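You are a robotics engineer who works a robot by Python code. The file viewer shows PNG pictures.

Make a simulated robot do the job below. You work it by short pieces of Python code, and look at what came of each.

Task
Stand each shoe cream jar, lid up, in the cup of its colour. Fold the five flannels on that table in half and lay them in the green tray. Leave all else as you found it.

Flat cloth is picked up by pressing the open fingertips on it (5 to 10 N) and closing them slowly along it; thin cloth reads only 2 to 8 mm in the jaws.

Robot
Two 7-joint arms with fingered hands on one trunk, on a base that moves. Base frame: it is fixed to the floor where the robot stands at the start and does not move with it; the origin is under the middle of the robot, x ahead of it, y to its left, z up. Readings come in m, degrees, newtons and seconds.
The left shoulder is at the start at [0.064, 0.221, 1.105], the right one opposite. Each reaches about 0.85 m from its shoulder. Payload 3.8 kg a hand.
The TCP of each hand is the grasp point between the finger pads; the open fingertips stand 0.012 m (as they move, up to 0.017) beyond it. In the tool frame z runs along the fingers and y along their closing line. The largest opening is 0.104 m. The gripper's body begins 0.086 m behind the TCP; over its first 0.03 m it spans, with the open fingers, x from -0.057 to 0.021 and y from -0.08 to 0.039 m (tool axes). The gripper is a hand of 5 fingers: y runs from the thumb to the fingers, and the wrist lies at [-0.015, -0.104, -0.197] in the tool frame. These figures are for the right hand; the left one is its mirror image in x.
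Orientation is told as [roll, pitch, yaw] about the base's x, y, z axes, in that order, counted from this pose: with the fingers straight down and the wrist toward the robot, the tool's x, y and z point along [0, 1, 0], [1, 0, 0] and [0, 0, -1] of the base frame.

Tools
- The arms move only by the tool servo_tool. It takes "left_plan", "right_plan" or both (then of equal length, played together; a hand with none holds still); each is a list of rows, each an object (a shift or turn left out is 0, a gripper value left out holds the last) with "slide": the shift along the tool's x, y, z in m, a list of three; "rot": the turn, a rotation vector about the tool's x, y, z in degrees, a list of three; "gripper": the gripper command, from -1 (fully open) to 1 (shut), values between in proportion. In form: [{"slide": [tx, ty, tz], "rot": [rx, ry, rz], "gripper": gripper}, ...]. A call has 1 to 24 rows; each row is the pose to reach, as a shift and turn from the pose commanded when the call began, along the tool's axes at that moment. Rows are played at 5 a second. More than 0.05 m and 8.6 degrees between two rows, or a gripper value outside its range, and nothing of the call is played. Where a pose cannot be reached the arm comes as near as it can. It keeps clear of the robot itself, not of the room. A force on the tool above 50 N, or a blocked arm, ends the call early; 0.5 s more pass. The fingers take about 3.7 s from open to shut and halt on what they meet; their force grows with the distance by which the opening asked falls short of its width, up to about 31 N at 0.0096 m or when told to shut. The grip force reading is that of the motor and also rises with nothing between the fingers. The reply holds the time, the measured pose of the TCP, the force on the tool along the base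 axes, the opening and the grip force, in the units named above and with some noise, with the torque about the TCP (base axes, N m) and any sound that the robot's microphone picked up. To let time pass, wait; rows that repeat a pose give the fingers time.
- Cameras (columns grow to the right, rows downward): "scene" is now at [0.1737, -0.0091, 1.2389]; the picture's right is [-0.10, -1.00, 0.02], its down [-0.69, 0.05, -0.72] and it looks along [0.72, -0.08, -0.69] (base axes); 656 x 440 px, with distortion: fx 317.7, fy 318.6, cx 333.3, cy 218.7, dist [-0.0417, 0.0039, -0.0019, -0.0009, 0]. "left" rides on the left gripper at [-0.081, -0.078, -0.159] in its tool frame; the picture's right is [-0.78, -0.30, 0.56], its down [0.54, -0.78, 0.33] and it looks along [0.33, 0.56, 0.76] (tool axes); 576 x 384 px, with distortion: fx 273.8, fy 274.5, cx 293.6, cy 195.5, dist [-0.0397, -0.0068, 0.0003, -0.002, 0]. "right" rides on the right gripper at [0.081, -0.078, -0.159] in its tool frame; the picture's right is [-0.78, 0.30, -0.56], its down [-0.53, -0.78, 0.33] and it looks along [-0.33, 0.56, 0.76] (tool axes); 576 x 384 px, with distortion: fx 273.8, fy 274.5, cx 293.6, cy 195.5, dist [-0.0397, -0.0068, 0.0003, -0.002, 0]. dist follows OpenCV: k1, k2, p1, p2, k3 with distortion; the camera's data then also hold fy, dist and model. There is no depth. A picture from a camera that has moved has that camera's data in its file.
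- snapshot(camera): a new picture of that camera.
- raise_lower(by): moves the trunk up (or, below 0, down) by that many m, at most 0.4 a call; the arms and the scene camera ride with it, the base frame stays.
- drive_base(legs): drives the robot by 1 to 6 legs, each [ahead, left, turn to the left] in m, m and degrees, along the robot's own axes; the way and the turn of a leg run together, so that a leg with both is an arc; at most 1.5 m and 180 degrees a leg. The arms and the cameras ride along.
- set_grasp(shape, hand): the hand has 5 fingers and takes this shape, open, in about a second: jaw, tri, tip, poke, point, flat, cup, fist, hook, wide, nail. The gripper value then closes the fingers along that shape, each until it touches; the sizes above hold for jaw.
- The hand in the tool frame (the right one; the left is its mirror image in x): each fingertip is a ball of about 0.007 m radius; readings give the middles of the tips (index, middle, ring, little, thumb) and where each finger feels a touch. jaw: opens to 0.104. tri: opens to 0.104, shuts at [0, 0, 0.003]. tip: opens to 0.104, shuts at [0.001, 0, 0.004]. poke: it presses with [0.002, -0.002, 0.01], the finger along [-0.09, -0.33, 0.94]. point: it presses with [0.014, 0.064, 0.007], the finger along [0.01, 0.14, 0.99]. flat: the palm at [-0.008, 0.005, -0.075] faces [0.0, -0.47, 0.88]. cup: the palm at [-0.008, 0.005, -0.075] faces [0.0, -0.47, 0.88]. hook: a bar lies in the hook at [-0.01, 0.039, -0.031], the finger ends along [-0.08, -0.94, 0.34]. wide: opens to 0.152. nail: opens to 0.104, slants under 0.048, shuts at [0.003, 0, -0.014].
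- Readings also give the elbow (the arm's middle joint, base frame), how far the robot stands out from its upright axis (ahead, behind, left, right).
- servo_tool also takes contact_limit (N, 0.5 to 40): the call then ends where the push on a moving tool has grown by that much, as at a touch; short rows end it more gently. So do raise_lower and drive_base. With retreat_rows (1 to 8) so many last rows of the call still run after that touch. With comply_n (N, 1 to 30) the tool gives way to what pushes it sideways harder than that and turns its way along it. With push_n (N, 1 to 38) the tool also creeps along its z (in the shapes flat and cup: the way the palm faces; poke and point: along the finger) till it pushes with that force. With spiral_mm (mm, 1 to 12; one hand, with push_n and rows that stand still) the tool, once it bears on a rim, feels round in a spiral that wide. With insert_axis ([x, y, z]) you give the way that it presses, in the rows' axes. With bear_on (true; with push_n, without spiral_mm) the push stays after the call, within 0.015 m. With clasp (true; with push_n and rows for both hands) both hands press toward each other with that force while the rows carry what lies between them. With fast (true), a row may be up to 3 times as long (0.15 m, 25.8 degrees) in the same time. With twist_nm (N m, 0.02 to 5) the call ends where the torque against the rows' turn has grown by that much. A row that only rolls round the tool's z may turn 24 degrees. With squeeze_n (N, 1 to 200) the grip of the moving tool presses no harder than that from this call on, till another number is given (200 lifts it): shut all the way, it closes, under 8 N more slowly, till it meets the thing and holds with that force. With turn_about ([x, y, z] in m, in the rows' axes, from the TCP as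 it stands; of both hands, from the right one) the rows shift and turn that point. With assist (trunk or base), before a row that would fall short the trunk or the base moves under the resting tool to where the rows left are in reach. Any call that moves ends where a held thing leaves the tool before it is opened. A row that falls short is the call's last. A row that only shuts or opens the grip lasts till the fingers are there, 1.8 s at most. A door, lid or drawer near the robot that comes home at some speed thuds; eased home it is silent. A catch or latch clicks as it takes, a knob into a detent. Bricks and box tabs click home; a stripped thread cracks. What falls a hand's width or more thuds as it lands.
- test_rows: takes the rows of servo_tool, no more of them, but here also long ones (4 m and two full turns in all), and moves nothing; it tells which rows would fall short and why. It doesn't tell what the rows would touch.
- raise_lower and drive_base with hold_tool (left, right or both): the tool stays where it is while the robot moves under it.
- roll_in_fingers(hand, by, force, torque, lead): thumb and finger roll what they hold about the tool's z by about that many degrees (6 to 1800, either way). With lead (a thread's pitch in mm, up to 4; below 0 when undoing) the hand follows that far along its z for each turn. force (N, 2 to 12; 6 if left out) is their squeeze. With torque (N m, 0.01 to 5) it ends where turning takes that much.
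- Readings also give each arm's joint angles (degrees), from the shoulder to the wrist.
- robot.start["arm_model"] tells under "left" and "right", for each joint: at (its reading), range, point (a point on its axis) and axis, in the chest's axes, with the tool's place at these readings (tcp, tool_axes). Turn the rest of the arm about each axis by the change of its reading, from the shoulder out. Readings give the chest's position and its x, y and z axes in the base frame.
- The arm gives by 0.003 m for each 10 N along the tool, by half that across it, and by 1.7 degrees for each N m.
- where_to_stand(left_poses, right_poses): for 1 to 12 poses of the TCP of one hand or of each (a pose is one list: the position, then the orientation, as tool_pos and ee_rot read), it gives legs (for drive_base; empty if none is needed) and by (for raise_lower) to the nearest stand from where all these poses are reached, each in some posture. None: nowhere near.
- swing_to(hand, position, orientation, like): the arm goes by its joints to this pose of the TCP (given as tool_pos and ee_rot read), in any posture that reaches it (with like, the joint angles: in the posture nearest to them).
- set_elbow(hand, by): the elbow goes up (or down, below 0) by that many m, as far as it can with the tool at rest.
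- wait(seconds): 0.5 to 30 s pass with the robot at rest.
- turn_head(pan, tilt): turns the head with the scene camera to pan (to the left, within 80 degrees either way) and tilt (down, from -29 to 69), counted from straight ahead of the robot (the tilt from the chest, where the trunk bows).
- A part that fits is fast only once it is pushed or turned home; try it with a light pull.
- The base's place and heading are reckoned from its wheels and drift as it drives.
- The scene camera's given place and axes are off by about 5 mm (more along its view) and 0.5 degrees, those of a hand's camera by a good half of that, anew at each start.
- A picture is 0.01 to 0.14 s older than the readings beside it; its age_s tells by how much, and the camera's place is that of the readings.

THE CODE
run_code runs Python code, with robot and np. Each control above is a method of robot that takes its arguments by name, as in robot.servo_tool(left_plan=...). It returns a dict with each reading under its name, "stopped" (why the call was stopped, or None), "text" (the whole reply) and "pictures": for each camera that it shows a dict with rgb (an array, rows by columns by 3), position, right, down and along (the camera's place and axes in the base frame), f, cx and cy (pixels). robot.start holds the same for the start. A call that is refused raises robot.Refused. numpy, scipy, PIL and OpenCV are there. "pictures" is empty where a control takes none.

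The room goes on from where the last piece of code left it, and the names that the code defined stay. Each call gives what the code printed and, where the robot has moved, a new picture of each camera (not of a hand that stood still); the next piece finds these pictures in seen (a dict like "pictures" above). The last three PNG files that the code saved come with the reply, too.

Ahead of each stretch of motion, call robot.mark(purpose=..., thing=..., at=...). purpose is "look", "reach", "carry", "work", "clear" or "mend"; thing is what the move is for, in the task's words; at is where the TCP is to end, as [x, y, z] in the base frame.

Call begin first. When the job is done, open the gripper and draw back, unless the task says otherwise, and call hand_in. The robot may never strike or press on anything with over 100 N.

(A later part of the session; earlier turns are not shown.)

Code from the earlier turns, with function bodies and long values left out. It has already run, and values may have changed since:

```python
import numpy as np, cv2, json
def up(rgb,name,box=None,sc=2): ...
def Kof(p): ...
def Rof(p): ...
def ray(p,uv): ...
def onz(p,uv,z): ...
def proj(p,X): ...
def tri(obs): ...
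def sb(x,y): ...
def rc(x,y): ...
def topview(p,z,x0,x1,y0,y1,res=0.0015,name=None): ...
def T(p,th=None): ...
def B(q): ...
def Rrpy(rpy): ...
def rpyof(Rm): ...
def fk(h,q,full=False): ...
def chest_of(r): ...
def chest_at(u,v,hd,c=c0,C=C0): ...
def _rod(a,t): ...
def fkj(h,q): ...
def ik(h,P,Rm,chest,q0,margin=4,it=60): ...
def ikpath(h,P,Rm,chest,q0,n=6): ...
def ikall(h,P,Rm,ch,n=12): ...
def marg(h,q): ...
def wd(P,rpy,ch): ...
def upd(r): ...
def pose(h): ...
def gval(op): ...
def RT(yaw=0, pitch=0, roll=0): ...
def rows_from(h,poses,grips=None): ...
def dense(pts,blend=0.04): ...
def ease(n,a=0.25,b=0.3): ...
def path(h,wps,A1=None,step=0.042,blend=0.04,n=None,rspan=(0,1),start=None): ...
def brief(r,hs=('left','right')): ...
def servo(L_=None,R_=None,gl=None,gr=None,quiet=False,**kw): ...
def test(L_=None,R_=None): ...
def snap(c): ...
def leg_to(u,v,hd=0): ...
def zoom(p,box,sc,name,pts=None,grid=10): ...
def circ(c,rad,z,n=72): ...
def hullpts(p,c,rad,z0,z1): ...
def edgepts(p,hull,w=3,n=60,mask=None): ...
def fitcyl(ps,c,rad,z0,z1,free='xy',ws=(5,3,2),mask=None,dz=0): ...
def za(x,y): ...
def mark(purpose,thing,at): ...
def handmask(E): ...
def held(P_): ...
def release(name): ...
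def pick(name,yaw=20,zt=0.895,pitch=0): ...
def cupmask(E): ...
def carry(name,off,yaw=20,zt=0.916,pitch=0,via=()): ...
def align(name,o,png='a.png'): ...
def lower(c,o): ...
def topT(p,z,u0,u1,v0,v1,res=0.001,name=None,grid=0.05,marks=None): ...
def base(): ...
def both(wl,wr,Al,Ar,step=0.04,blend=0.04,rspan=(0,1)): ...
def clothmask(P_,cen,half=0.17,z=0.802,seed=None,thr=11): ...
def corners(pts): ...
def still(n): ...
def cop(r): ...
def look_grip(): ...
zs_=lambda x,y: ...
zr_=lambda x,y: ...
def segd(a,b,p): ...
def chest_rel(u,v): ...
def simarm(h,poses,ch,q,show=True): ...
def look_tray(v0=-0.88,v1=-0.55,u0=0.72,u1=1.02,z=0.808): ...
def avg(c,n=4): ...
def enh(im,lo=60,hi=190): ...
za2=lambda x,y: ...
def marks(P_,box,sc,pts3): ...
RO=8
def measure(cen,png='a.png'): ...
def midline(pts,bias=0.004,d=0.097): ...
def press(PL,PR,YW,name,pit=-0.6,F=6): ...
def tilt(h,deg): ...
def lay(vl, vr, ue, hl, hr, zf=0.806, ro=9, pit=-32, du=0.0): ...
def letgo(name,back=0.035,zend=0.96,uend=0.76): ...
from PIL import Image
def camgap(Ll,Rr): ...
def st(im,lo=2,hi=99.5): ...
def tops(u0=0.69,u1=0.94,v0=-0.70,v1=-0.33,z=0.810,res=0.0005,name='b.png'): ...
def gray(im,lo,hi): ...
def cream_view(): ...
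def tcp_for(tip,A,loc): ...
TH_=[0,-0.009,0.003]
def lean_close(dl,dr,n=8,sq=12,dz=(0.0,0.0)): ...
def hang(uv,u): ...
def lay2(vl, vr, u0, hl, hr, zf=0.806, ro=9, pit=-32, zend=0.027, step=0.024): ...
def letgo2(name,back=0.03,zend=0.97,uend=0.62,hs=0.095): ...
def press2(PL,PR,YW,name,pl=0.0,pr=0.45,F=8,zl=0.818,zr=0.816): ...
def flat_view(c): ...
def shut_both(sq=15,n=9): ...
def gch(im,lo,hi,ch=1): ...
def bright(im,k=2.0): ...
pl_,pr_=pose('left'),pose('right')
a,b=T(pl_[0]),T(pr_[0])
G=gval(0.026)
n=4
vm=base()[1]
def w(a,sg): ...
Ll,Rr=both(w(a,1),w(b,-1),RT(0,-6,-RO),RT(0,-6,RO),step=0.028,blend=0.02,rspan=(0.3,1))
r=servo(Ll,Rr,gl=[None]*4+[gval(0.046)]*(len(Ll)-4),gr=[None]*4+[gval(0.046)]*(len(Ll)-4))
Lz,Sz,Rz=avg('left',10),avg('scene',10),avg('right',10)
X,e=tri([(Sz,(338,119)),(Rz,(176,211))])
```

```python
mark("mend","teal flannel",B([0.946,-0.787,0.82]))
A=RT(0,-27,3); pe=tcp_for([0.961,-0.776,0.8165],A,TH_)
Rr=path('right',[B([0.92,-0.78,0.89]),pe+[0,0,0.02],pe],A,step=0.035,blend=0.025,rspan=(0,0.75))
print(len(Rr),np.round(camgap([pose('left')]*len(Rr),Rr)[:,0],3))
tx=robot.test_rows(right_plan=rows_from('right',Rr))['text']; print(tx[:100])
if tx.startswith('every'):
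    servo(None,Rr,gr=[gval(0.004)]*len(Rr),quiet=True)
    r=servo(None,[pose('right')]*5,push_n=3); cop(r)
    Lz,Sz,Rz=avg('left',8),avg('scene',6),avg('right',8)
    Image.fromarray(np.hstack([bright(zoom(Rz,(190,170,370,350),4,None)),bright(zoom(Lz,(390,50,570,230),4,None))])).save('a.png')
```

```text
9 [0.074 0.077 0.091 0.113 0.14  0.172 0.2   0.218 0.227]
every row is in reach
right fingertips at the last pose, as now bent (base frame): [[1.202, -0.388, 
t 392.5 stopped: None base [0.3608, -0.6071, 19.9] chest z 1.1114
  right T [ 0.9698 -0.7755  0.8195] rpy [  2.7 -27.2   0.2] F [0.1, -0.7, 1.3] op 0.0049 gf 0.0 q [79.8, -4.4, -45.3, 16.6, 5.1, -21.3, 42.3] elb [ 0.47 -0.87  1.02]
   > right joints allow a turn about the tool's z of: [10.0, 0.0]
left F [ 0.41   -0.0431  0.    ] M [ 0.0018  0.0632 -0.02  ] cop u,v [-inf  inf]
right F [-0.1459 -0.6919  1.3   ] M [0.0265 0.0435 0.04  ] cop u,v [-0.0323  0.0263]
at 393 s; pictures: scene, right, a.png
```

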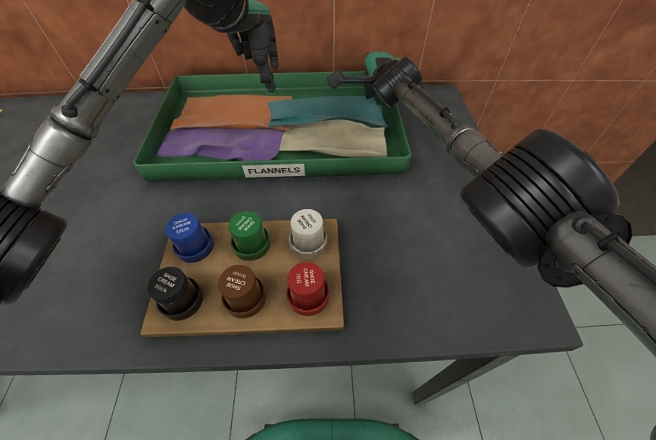

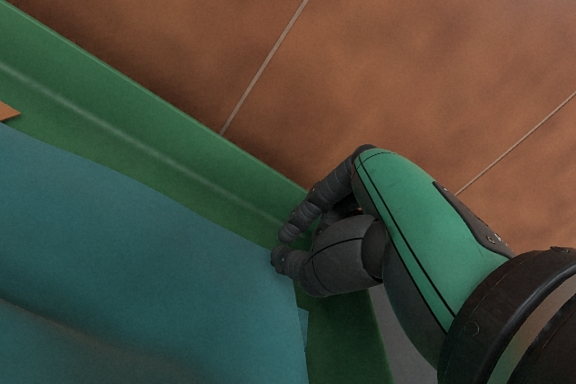

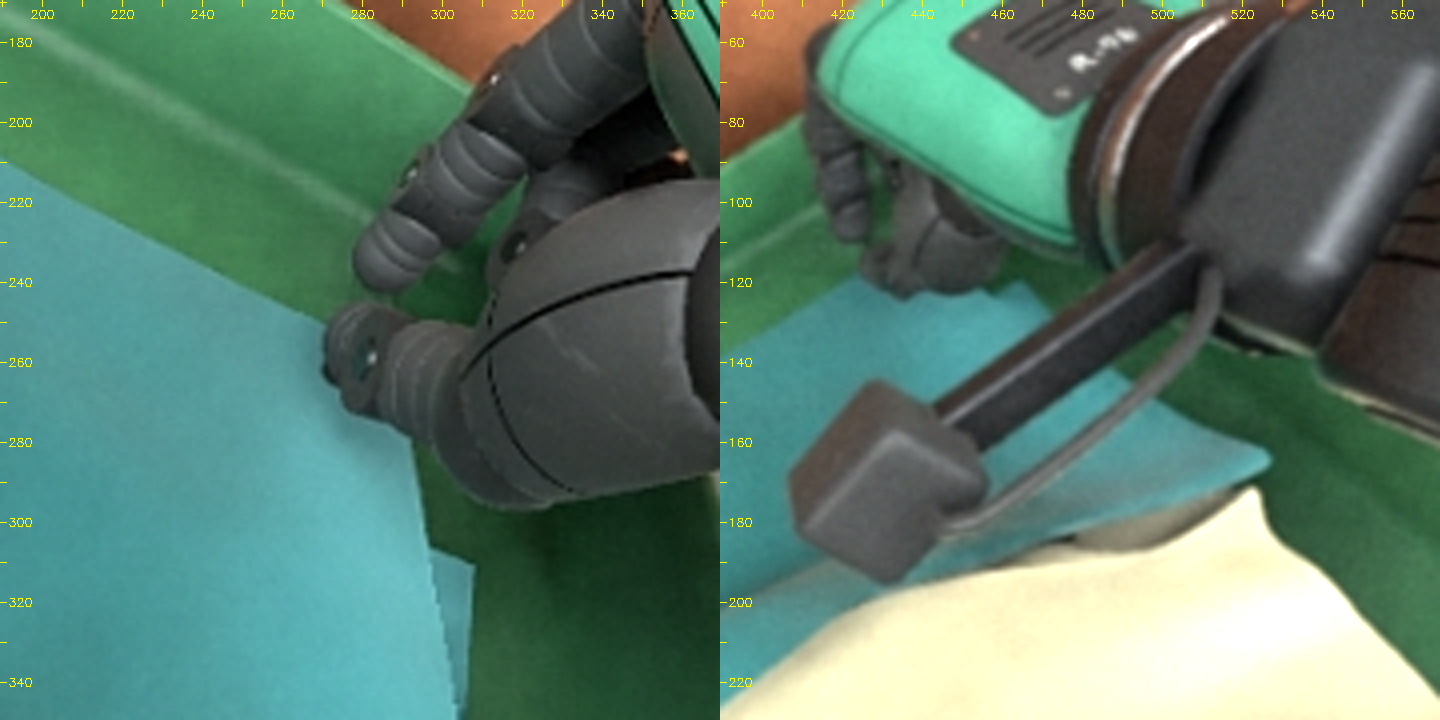

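```python
p,A=pose('right'); n=6
Rr=[(p+B([-0.025*(i+1)/n,-0.009*(i+1)/n,-0.0004]),A) for i in range(n)]
r=servo(None,Rr,push_n=3); cop(r)
Lz,Sz,Rz=avg('left',8),avg('scene',6),avg('right',8)
Image.fromarray(np.hstack([bright(zoom(Rz,(190,170,370,350),4,None)),bright(zoom(Lz,(390,50,570,230),4,None))])).save('a.png')
```

```text
t 394.2 stopped: None base [0.3609, -0.6071, 19.9] chest z 1.1115
  right T [ 0.9473 -0.7832  0.8186] rpy [  2.9 -27.6   0.1] F [1.5, 0.0, 7.4] op 0.0052 gf 0.1 q [69.4, 5.7, -45.2, 42.3, 2.5, -32.3, 45.1] elb [ 0.46 -0.92  0.97]
   > right joints allow a turn about the tool's z of: [30.0, -20.0]
left F [ 0.5979 -0.1116  0.1   ] M [ 0.0121  0.0914 -0.01  ] cop u,v [-0.9798  0.1328]
right F [ 1.4092 -0.514   7.4   ] M [0.0496 0.0777 0.05  ] cop u,v [-0.0126  0.0075]
at 394 s; pictures: scene, right, a.png
```

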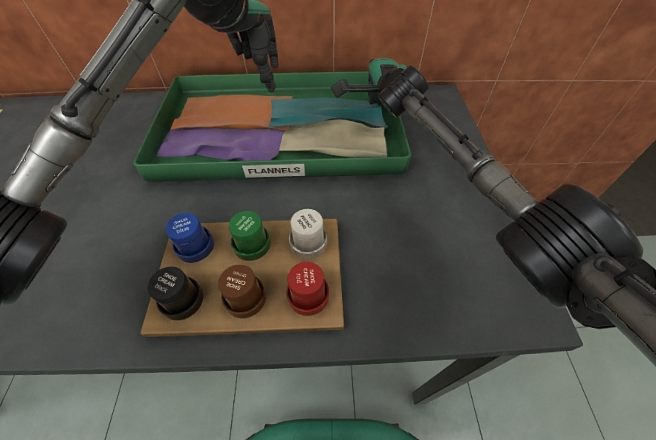

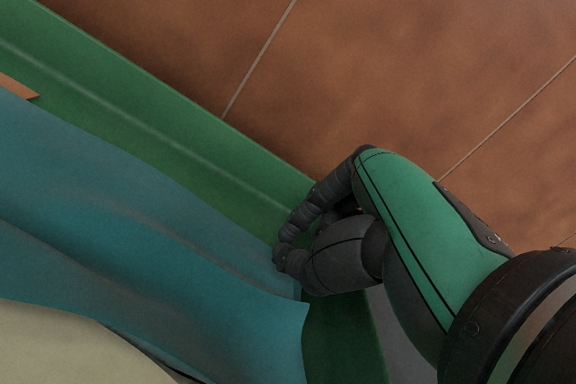

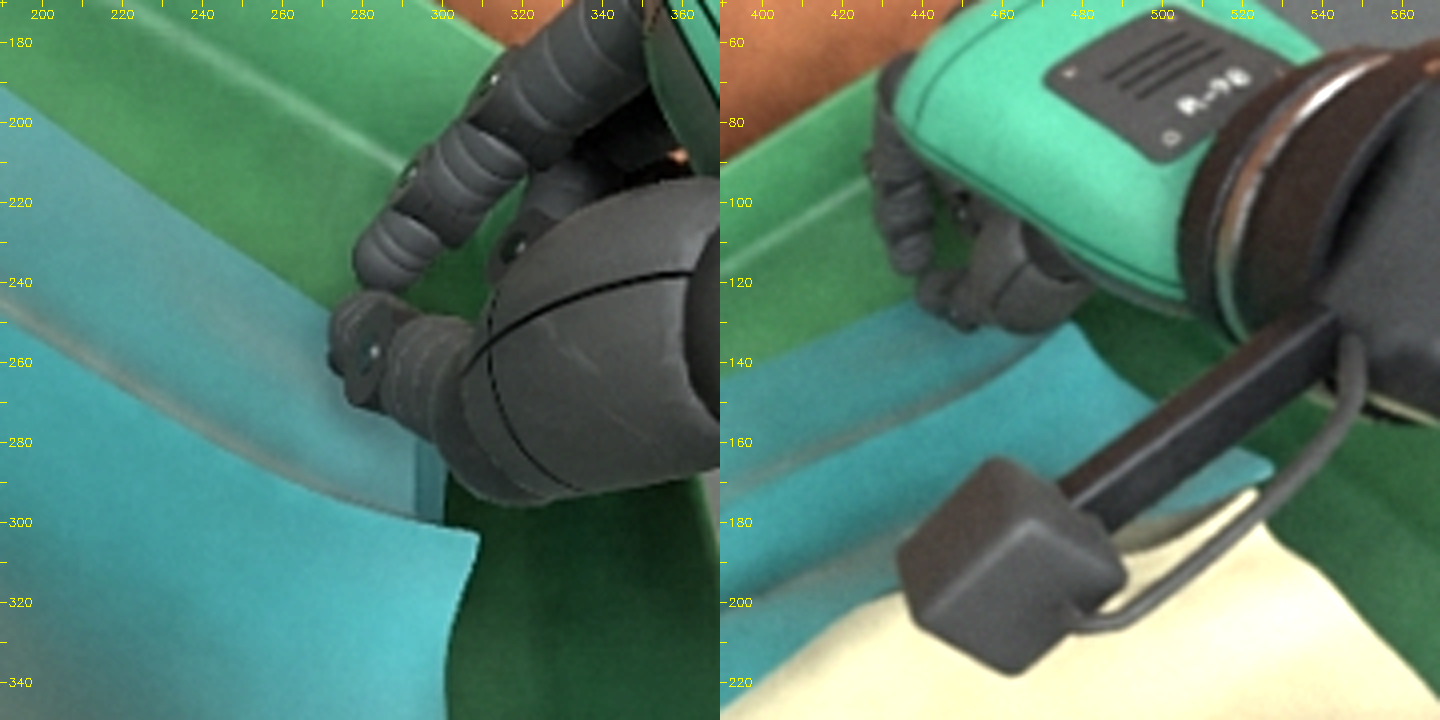

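```python
b=T(pose('right')[0])
mark("mend","cream flannel",B([0.842,-0.74,0.90]))
Rr=path('right',[B(b+[0,0,0.035]),B([0.90,-0.775,0.895]),B([0.842,-0.765,0.91])],RT(0,0,6),step=0.028,blend=0.025,rspan=(0.2,1))
Ll=path('left',[B([0.80,-0.565,0.97])],RT(0,-6,-RO),n=len(Rr))
print(len(Rr),np.round(camgap(Ll,Rr)[:,0],3))
r=servo(Ll,Rr,gr=[None]*2+[gval(0.03)]*(len(Rr)-2))
Lz,Sz,Rz=avg('left',10),avg('scene',10),avg('right',10)
Image.fromarray(np.vstack([bright(topT(P_,0.812,0.74,1.0,-0.86,-0.50,res=0.0005,marks=[]),1.4) for P_ in (Lz,Sz,Rz)])).save('b.png')
Image.fromarray(bright(zoom(Sz,(220,70,420,170),6,None),1.4)).save('c.png')
```

```text
8 [0.216 0.199 0.173 0.151 0.133 0.121 0.114 0.111]
t 396.3 stopped: None base [0.3608, -0.6071, 19.9] chest z 1.1113
  left T [ 0.8008 -0.5646  0.9696] rpy [-7.8 -5.9  0.2] F [0.5, -0.2, -0.5] op 0.0438 gf 0.0 q [72.0, 27.3, -39.6, 88.6, 37.3, -83.0, 38.1] elb [ 0.44 -0.35  0.99]
  right T [ 0.8425 -0.766   0.906 ] rpy [ 6.   0.4 -0.1] F [0.0, -0.6, 0.0] op 0.0299 gf 0.1 q [74.5, 10.9, -40.2, 65.2, 29.3, -78.6, 33.1] elb [ 0.47 -0.95  0.99]
   > left joints allow a turn about the tool's z of: [100.0, -100.0]
   > right joints allow a turn about the tool's z of: [60.0, -60.0]
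at 396 s; pictures: scene, right, left, b.png, c.png
```

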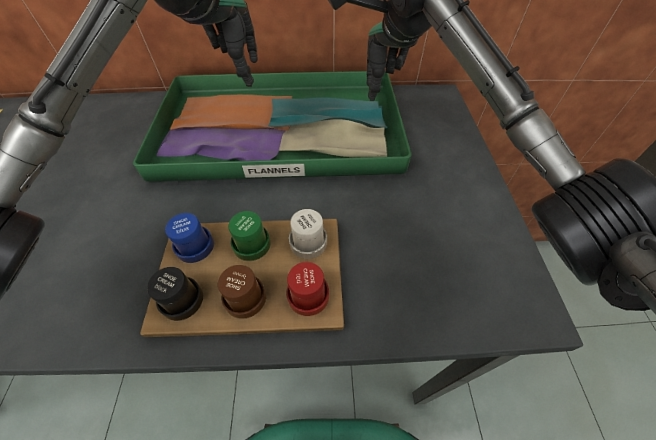

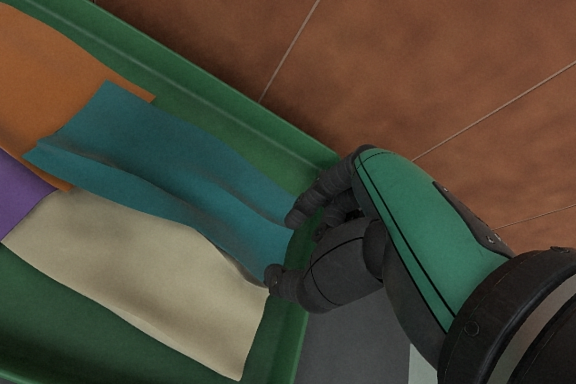

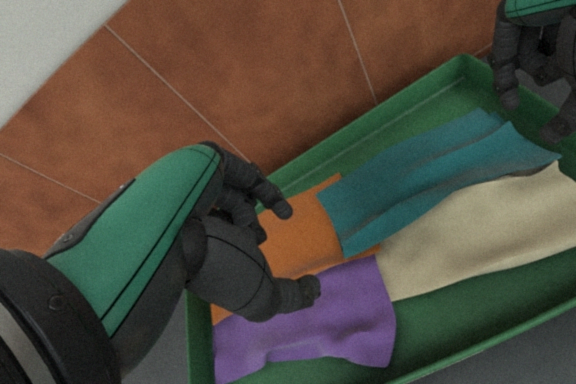

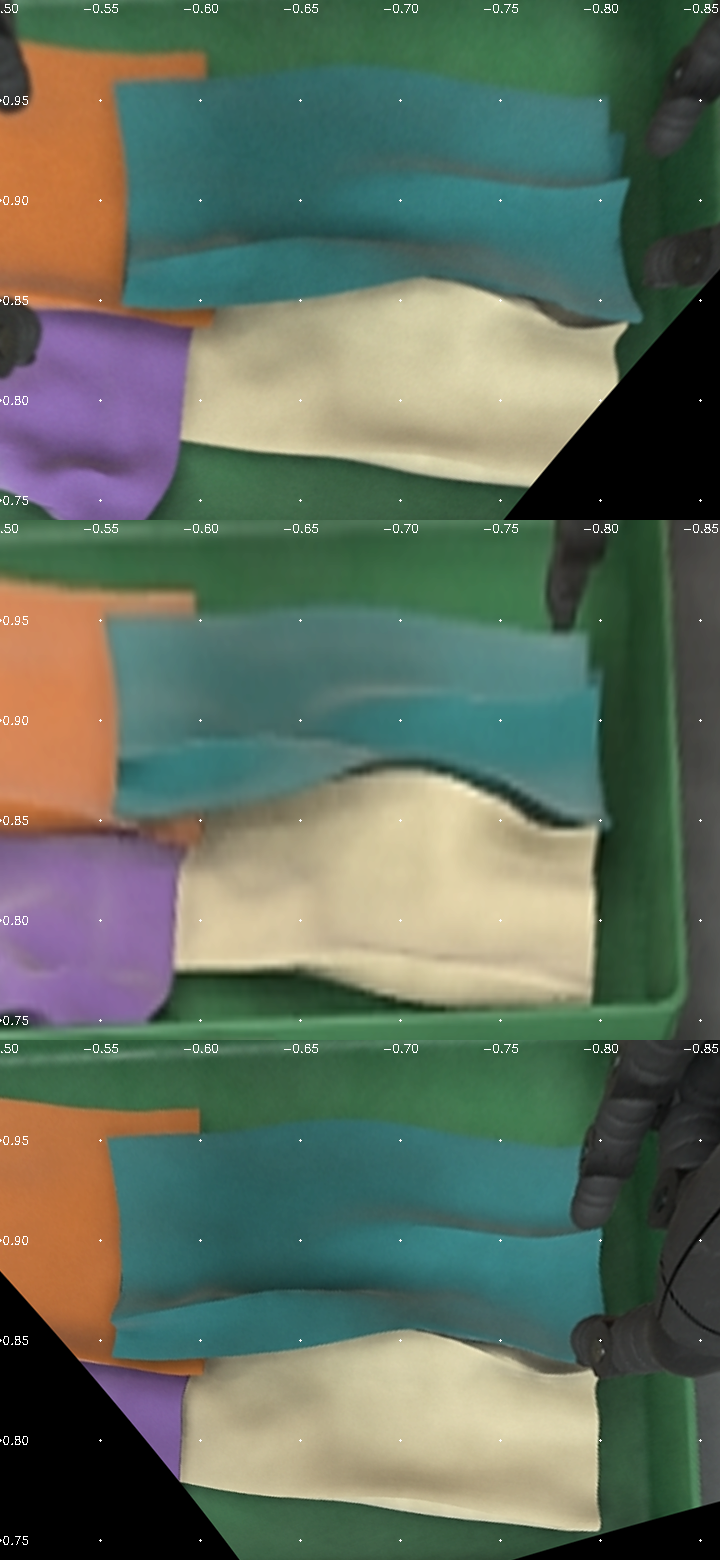

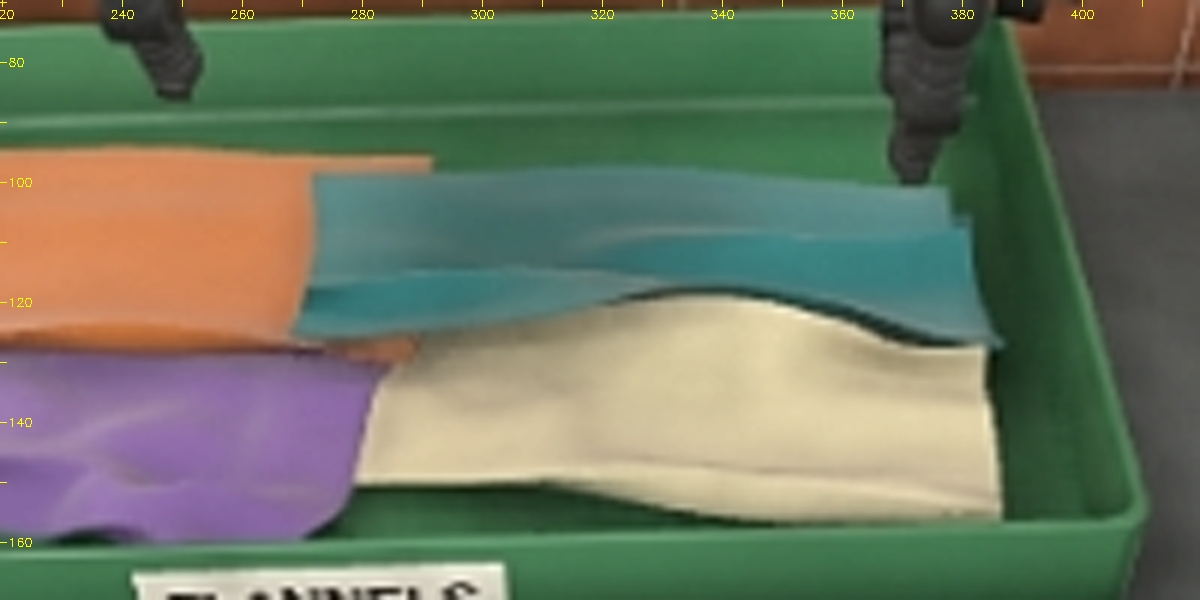

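```python
mark("mend","cream flannel",B([0.843,-0.718,0.822]))
A=RT(-5,-8,4)
Rr=path('right',[B([0.843,-0.72,0.865]),B([0.843,-0.718,0.826])],A,step=0.02,blend=0.02,rspan=(0,0.7))
print(len(Rr),np.round(camgap([pose('left')]*len(Rr),Rr)[:,0],3))
servo(None,Rr,quiet=True)
r=servo(None,[pose('right')]*5,push_n=4); cop(r)
Lz,Sz,Rz=avg('left',8),avg('scene',6),avg('right',8)
Image.fromarray(np.hstack([bright(zoom(Rz,(190,170,370,350),4,None),1.3),bright(zoom(Lz,(390,100,570,280),4,None),1.3)])).save('a.png')
```

```text
7 [0.111 0.109 0.112 0.123 0.139 0.152 0.158]
t 399.5 stopped: None base [0.3608, -0.6071, 19.9] chest z 1.1114
  right T [ 0.8439 -0.7181  0.8207] rpy [ 3.8 -7.8 -4.8] F [-0.2, -1.1, 3.2] op 0.0299 gf 0.0 q [66.0, 6.4, -47.7, 64.7, 12.4, -67.6, 47.8] elb [ 0.45 -0.92  0.95]
   > right joints allow a turn about the tool's z of: [50.0, -80.0]
left F [ 0.5383  0.0166 -0.4   ] M [-0.0179  0.0385 -0.03  ] cop u,v [0.111  0.0452]
right F [-0.5648 -0.9649  3.2   ] M [0.0856 0.1178 0.06  ] cop u,v [-0.0349  0.0301]
at 400 s; pictures: scene, right, a.png
```

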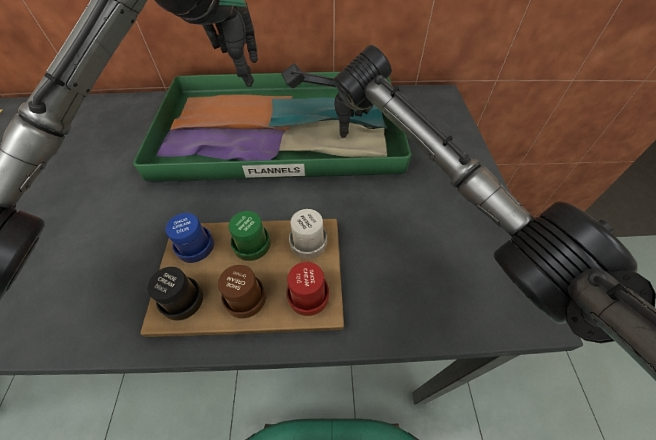

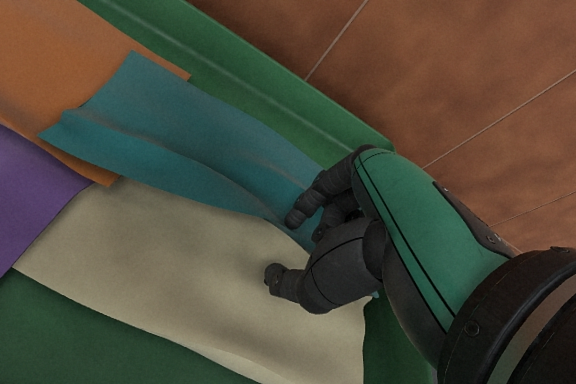

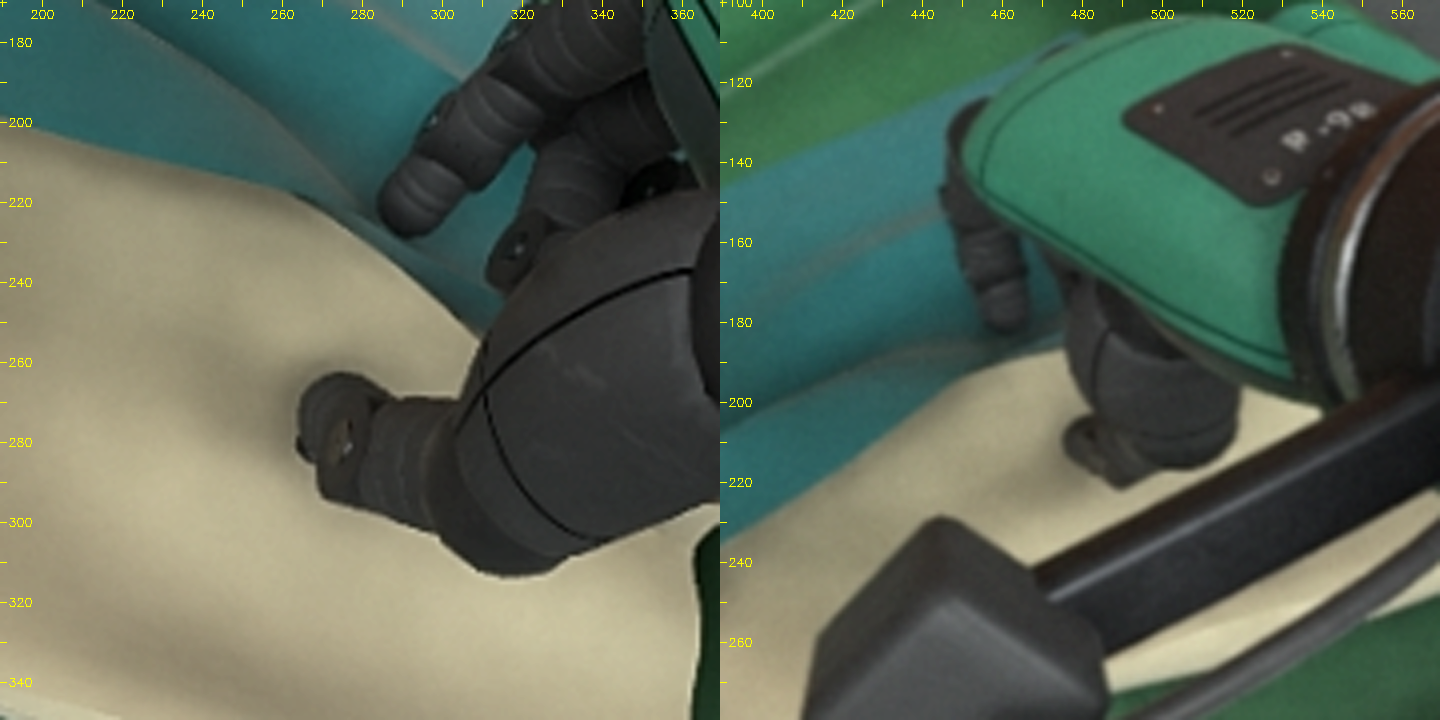

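```python
p,A=tilt('right',3.5)
r=servo(None,[(p-[0,0,0.0013],A)]*4,push_n=5); cop(r)
```

```text
t 400.9 stopped: None base [0.3609, -0.6071, 19.9] chest z 1.1114
  right T [ 0.8438 -0.7178  0.8187] rpy [ 3.8 -4.4 -4.8] F [0.8, -0.9, 4.7] op 0.0307 gf 0.1 q [67.8, 4.8, -46.7, 60.8, 15.2, -68.9, 45.4] elb [ 0.45 -0.92  0.96]
   > right joints allow a turn about the tool's z of: [50.0, -70.0]
left F [ 0.504  -0.0774 -0.4   ] M [-0.0119  0.0256 -0.02  ] cop u,v [0.078  0.0277]
right F [ 0.4432 -1.1196  4.7   ] M [0.0924 0.1366 0.05  ] cop u,v [-0.0301  0.0223]
at 401 s; pictures: scene, right
```

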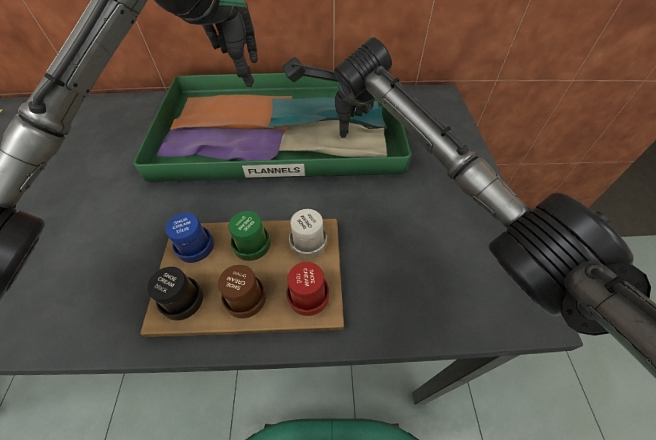

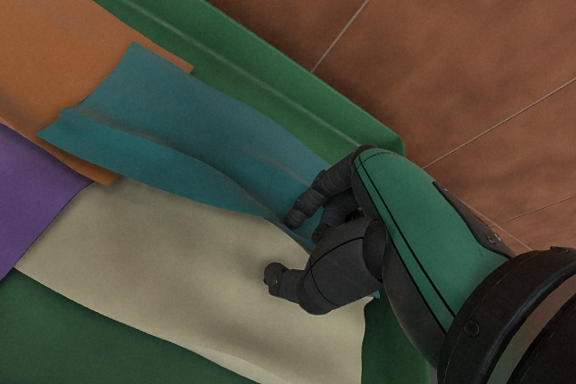

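```python
p,A0=pose('right'); A=RT(-6,-3,4); b=T(p)
Rr=[(B(b+[0,0,0.008]),A0),(B(b+[-0.004,-0.003,0.014]),A),(B(b+[-0.011,-0.008,0.013]),A),(B(b+[-0.011,-0.009,0.003]),A)]
servo(None,Rr,quiet=True)
r=servo(None,[pose('right')]*4,push_n=5); cop(r)
Lz,Sz,Rz=avg('left',8),avg('scene',6),avg('right',8)
Image.fromarray(np.hstack([bright(zoom(Rz,(190,170,370,350),4,None),1.3),bright(zoom(Lz,(390,100,570,280),4,None),1.3)])).save('a.png')
```

```text
t 403.3 stopped: None base [0.3608, -0.6071, 19.9] chest z 1.1114
  right T [ 0.8333 -0.7264  0.8188] rpy [ 4.2 -3.2 -5.8] F [0.0, -1.4, 5.2] op 0.0293 gf 0.1 q [66.1, 6.6, -45.7, 64.9, 15.5, -71.6, 46.0] elb [ 0.45 -0.93  0.95]
   > right joints allow a turn about the tool's z of: [50.0, -70.0]
left F [ 0.4443  0.0508 -0.2   ] M [-0.0273  0.0419 -0.03  ] cop u,v [0.2339 0.1393]
right F [-0.4797 -1.3152  5.2   ] M [0.1411 0.1827 0.08  ] cop u,v [-0.0341  0.0299]
at 403 s; pictures: scene, right, a.png
```

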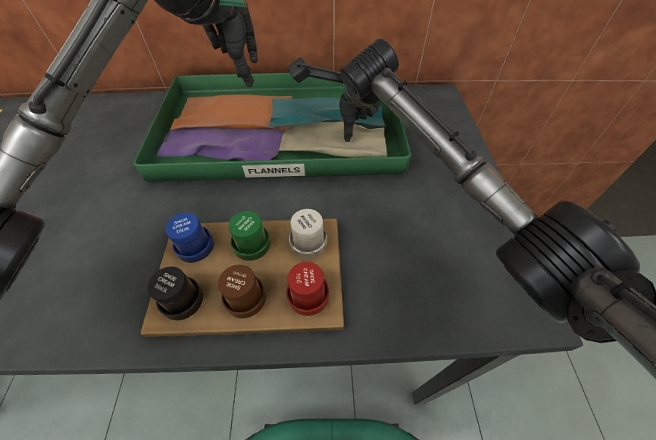

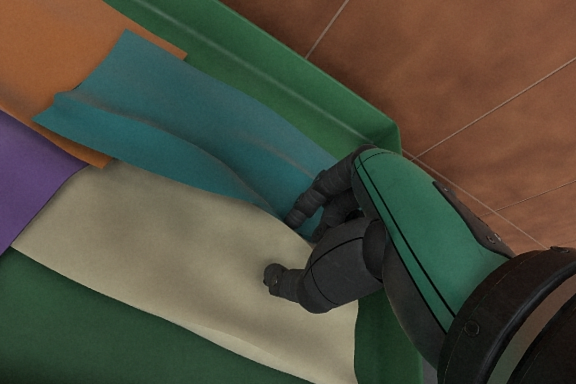

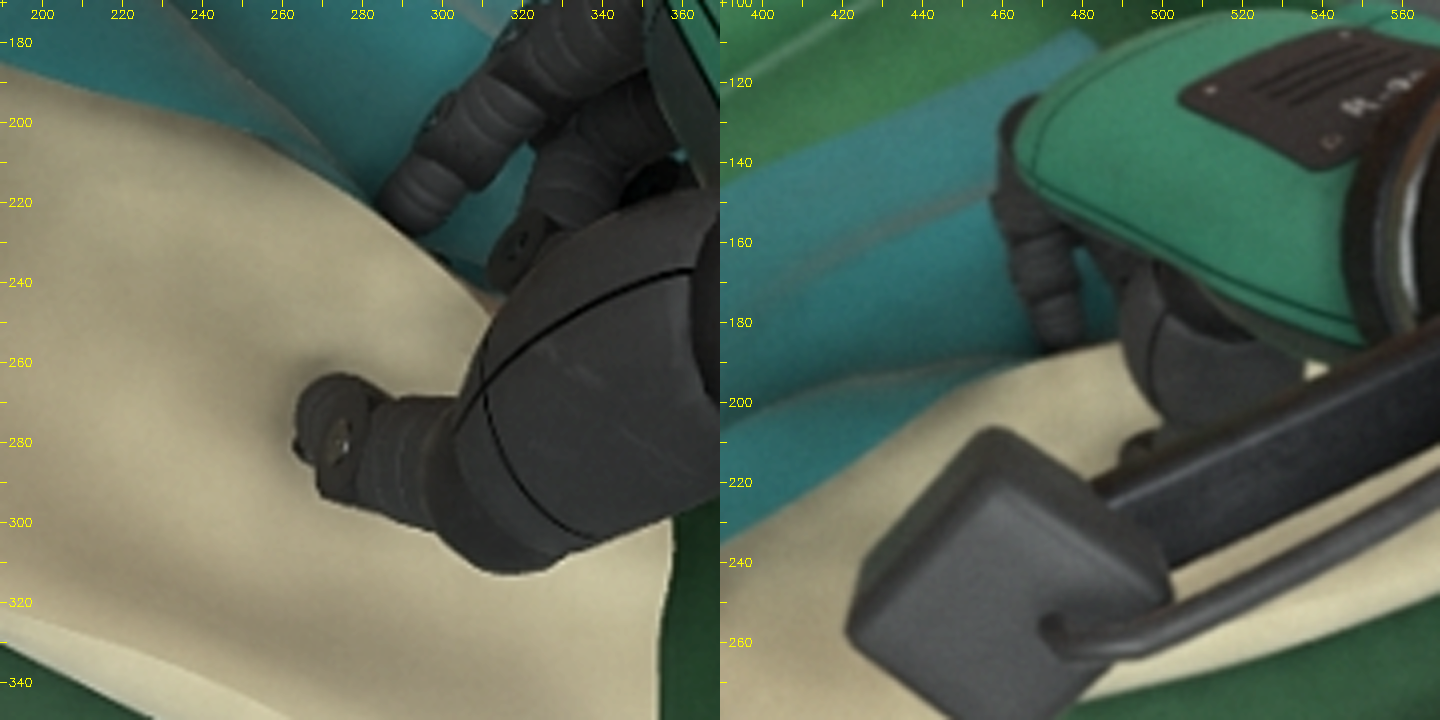

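```python
p,A=tilt('right',3.0)
r=servo(None,[(p-[0,0,0.0009],A)]*3,push_n=6); cop(r)
```

```text
t 404.4 stopped: None base [0.3609, -0.6071, 19.9] chest z 1.1114
  right T [ 0.8333 -0.7256  0.8176] rpy [ 3.5 -0.5 -5.7] F [0.1, -0.7, 5.4] op 0.0316 gf 0.1 q [67.8, 5.1, -45.3, 61.3, 17.3, -72.9, 44.2] elb [ 0.45 -0.92  0.96]
   > right joints allow a turn about the tool's z of: [40.0, -70.0]
left F [ 0.5128  0.2387 -0.3   ] M [-0.0435  0.0265 -0.03  ] cop u,v [0.1072 0.1539]
right F [-0.1459 -0.6919  5.4   ] M [ 0.0615 -0.065   0.04  ] cop u,v [0.0123 0.0128]
at 404 s; pictures: scene
```

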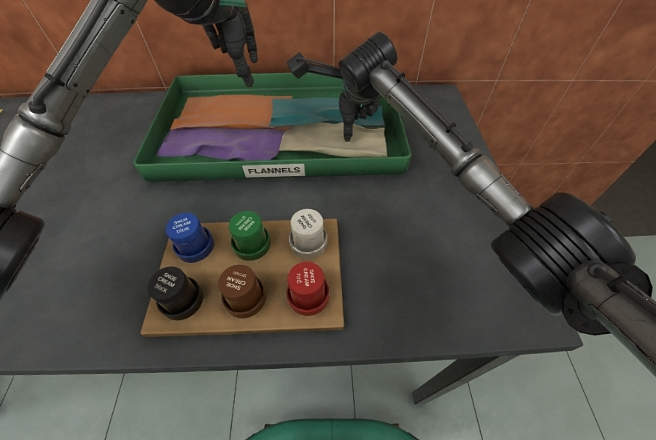

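```python
p,A=tilt('right',-0.5); eu=A[:,1].copy(); eu[2]=0; eu/=np.linalg.norm(eu); n=8
Rr=[(p-eu*0.020*(i+1)/n+[0,0,0.0004*(i+1)/n],A) for i in range(n)]
pe=Rr[-1][0]
Rr+=[(pe,A),(pe+[0,0,0.012],A),(pe+[0,0,0.035],A),(pe+B([0,-0.02,0.065]),RT(-3,-3,6)),(pe+B([0,-0.045,0.095]),RT(0,-5,8)),(pe+B([0,-0.06,0.115]),RT(0,-5,8))]
gs=[gval(0.031+0.040*(i+1)/n) for i in range(n)]+[None]*3+[gval(0.065),gval(0.06),gval(0.055)]
r=servo(None,Rr,gr=gs)
Lz,Sz,Rz=avg('left',10),avg('scene',10),avg('right',10)
Image.fromarray(np.vstack([bright(topT(P_,0.812,0.72,0.98,-0.86,-0.50,res=0.0005,marks=[]),1.3) for P_ in (Lz,Sz,Rz)])).save('b.png')
Image.fromarray(bright(zoom(Sz,(220,70,420,170),6,None),1.3)).save('c.png')
```

```text
t 407.8 stopped: None base [0.3608, -0.6071, 19.9] chest z 1.1113
  right T [ 0.8139 -0.7845  0.9295] rpy [ 8.4 -4.6 -0. ] F [0.1, -0.5, 0.2] op 0.0496 gf 0.1 q [67.0, 17.1, -35.2, 82.6, 27.7, -81.8, 35.2] elb [ 0.44 -0.98  0.96]
   > right joints allow a turn about the tool's z of: [90.0, -90.0]
at 408 s; pictures: scene, right, b.png, c.png
```

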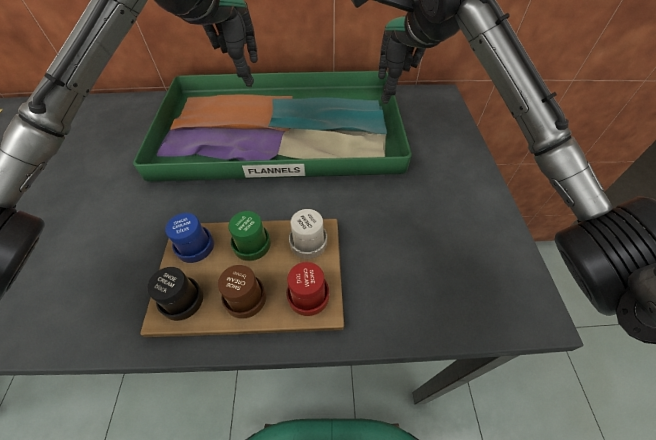

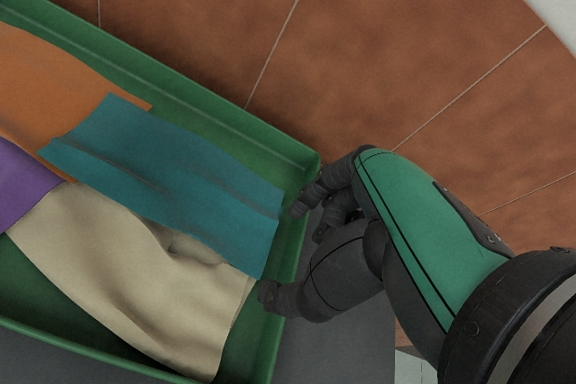

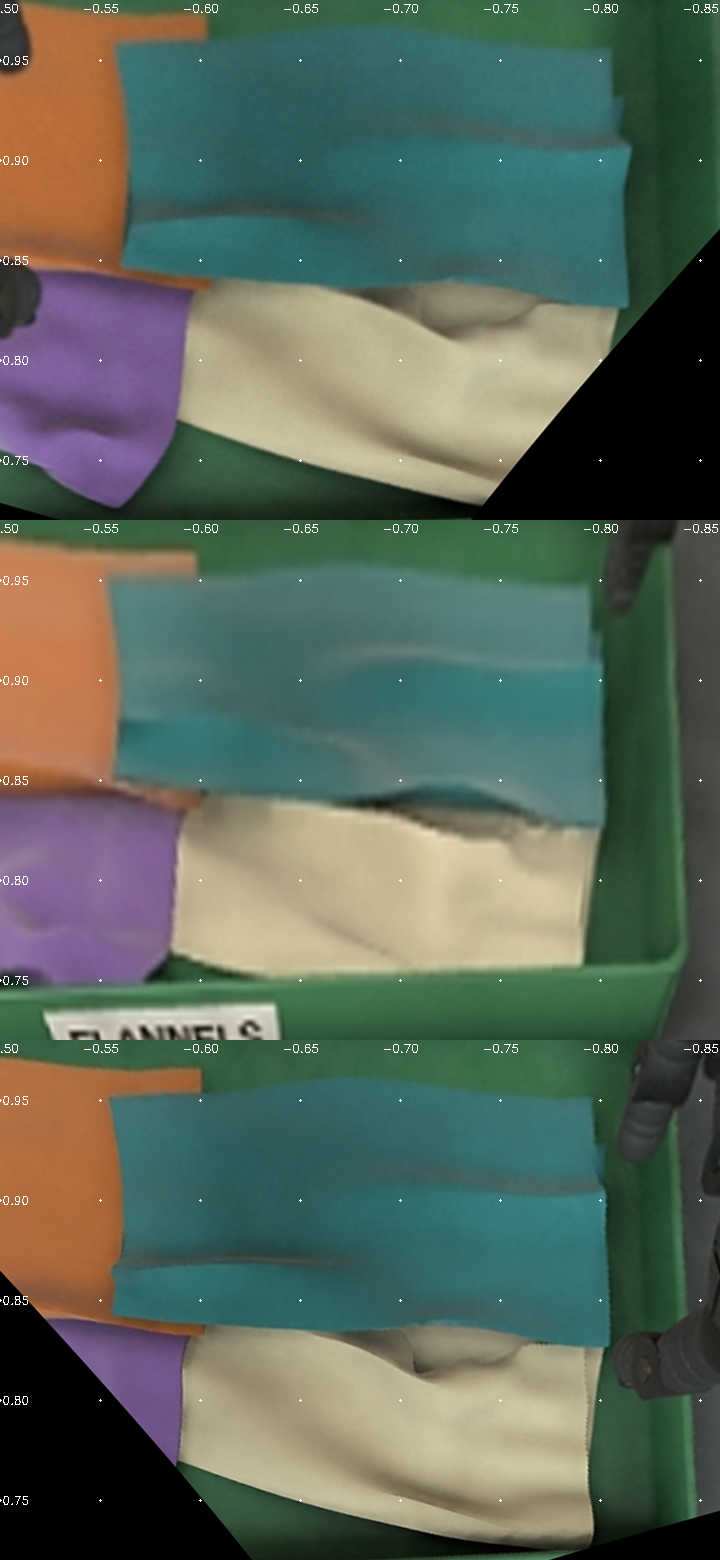

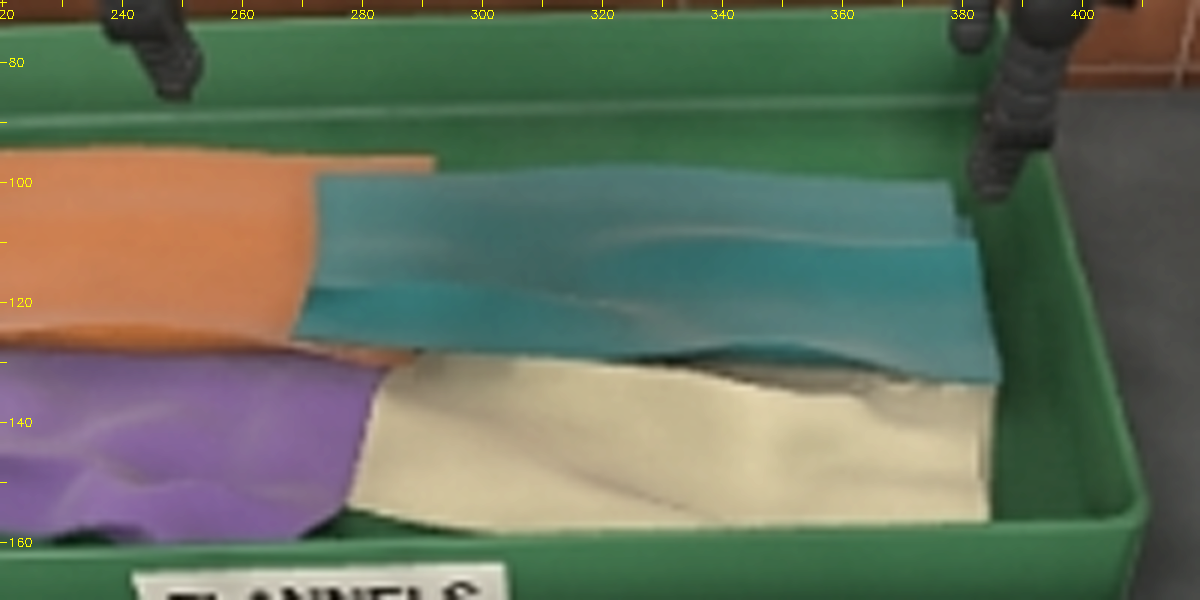

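```python
Lz,Sz,Rz=avg('left',16),avg('scene',16),avg('right',16)
def rch(im,lo,hi):
    g=im[...,0].astype(float); return np.repeat(np.clip((g-lo)*255/(hi-lo),0,255).astype(np.uint8)[...,None],3,2)
Image.fromarray(np.vstack([rch(topT(P_,0.812,0.71,0.87,-0.83,-0.57,res=0.00025,marks=[],grid=0.02),50,185) for P_ in (Lz,Rz)])).save('b.png')
Image.fromarray(rch(zoom(Rz,(100,170,300,384),6,None),40,185)).save('a.png')
```

```text
at 408 s; pictures: b.png, a.png
```

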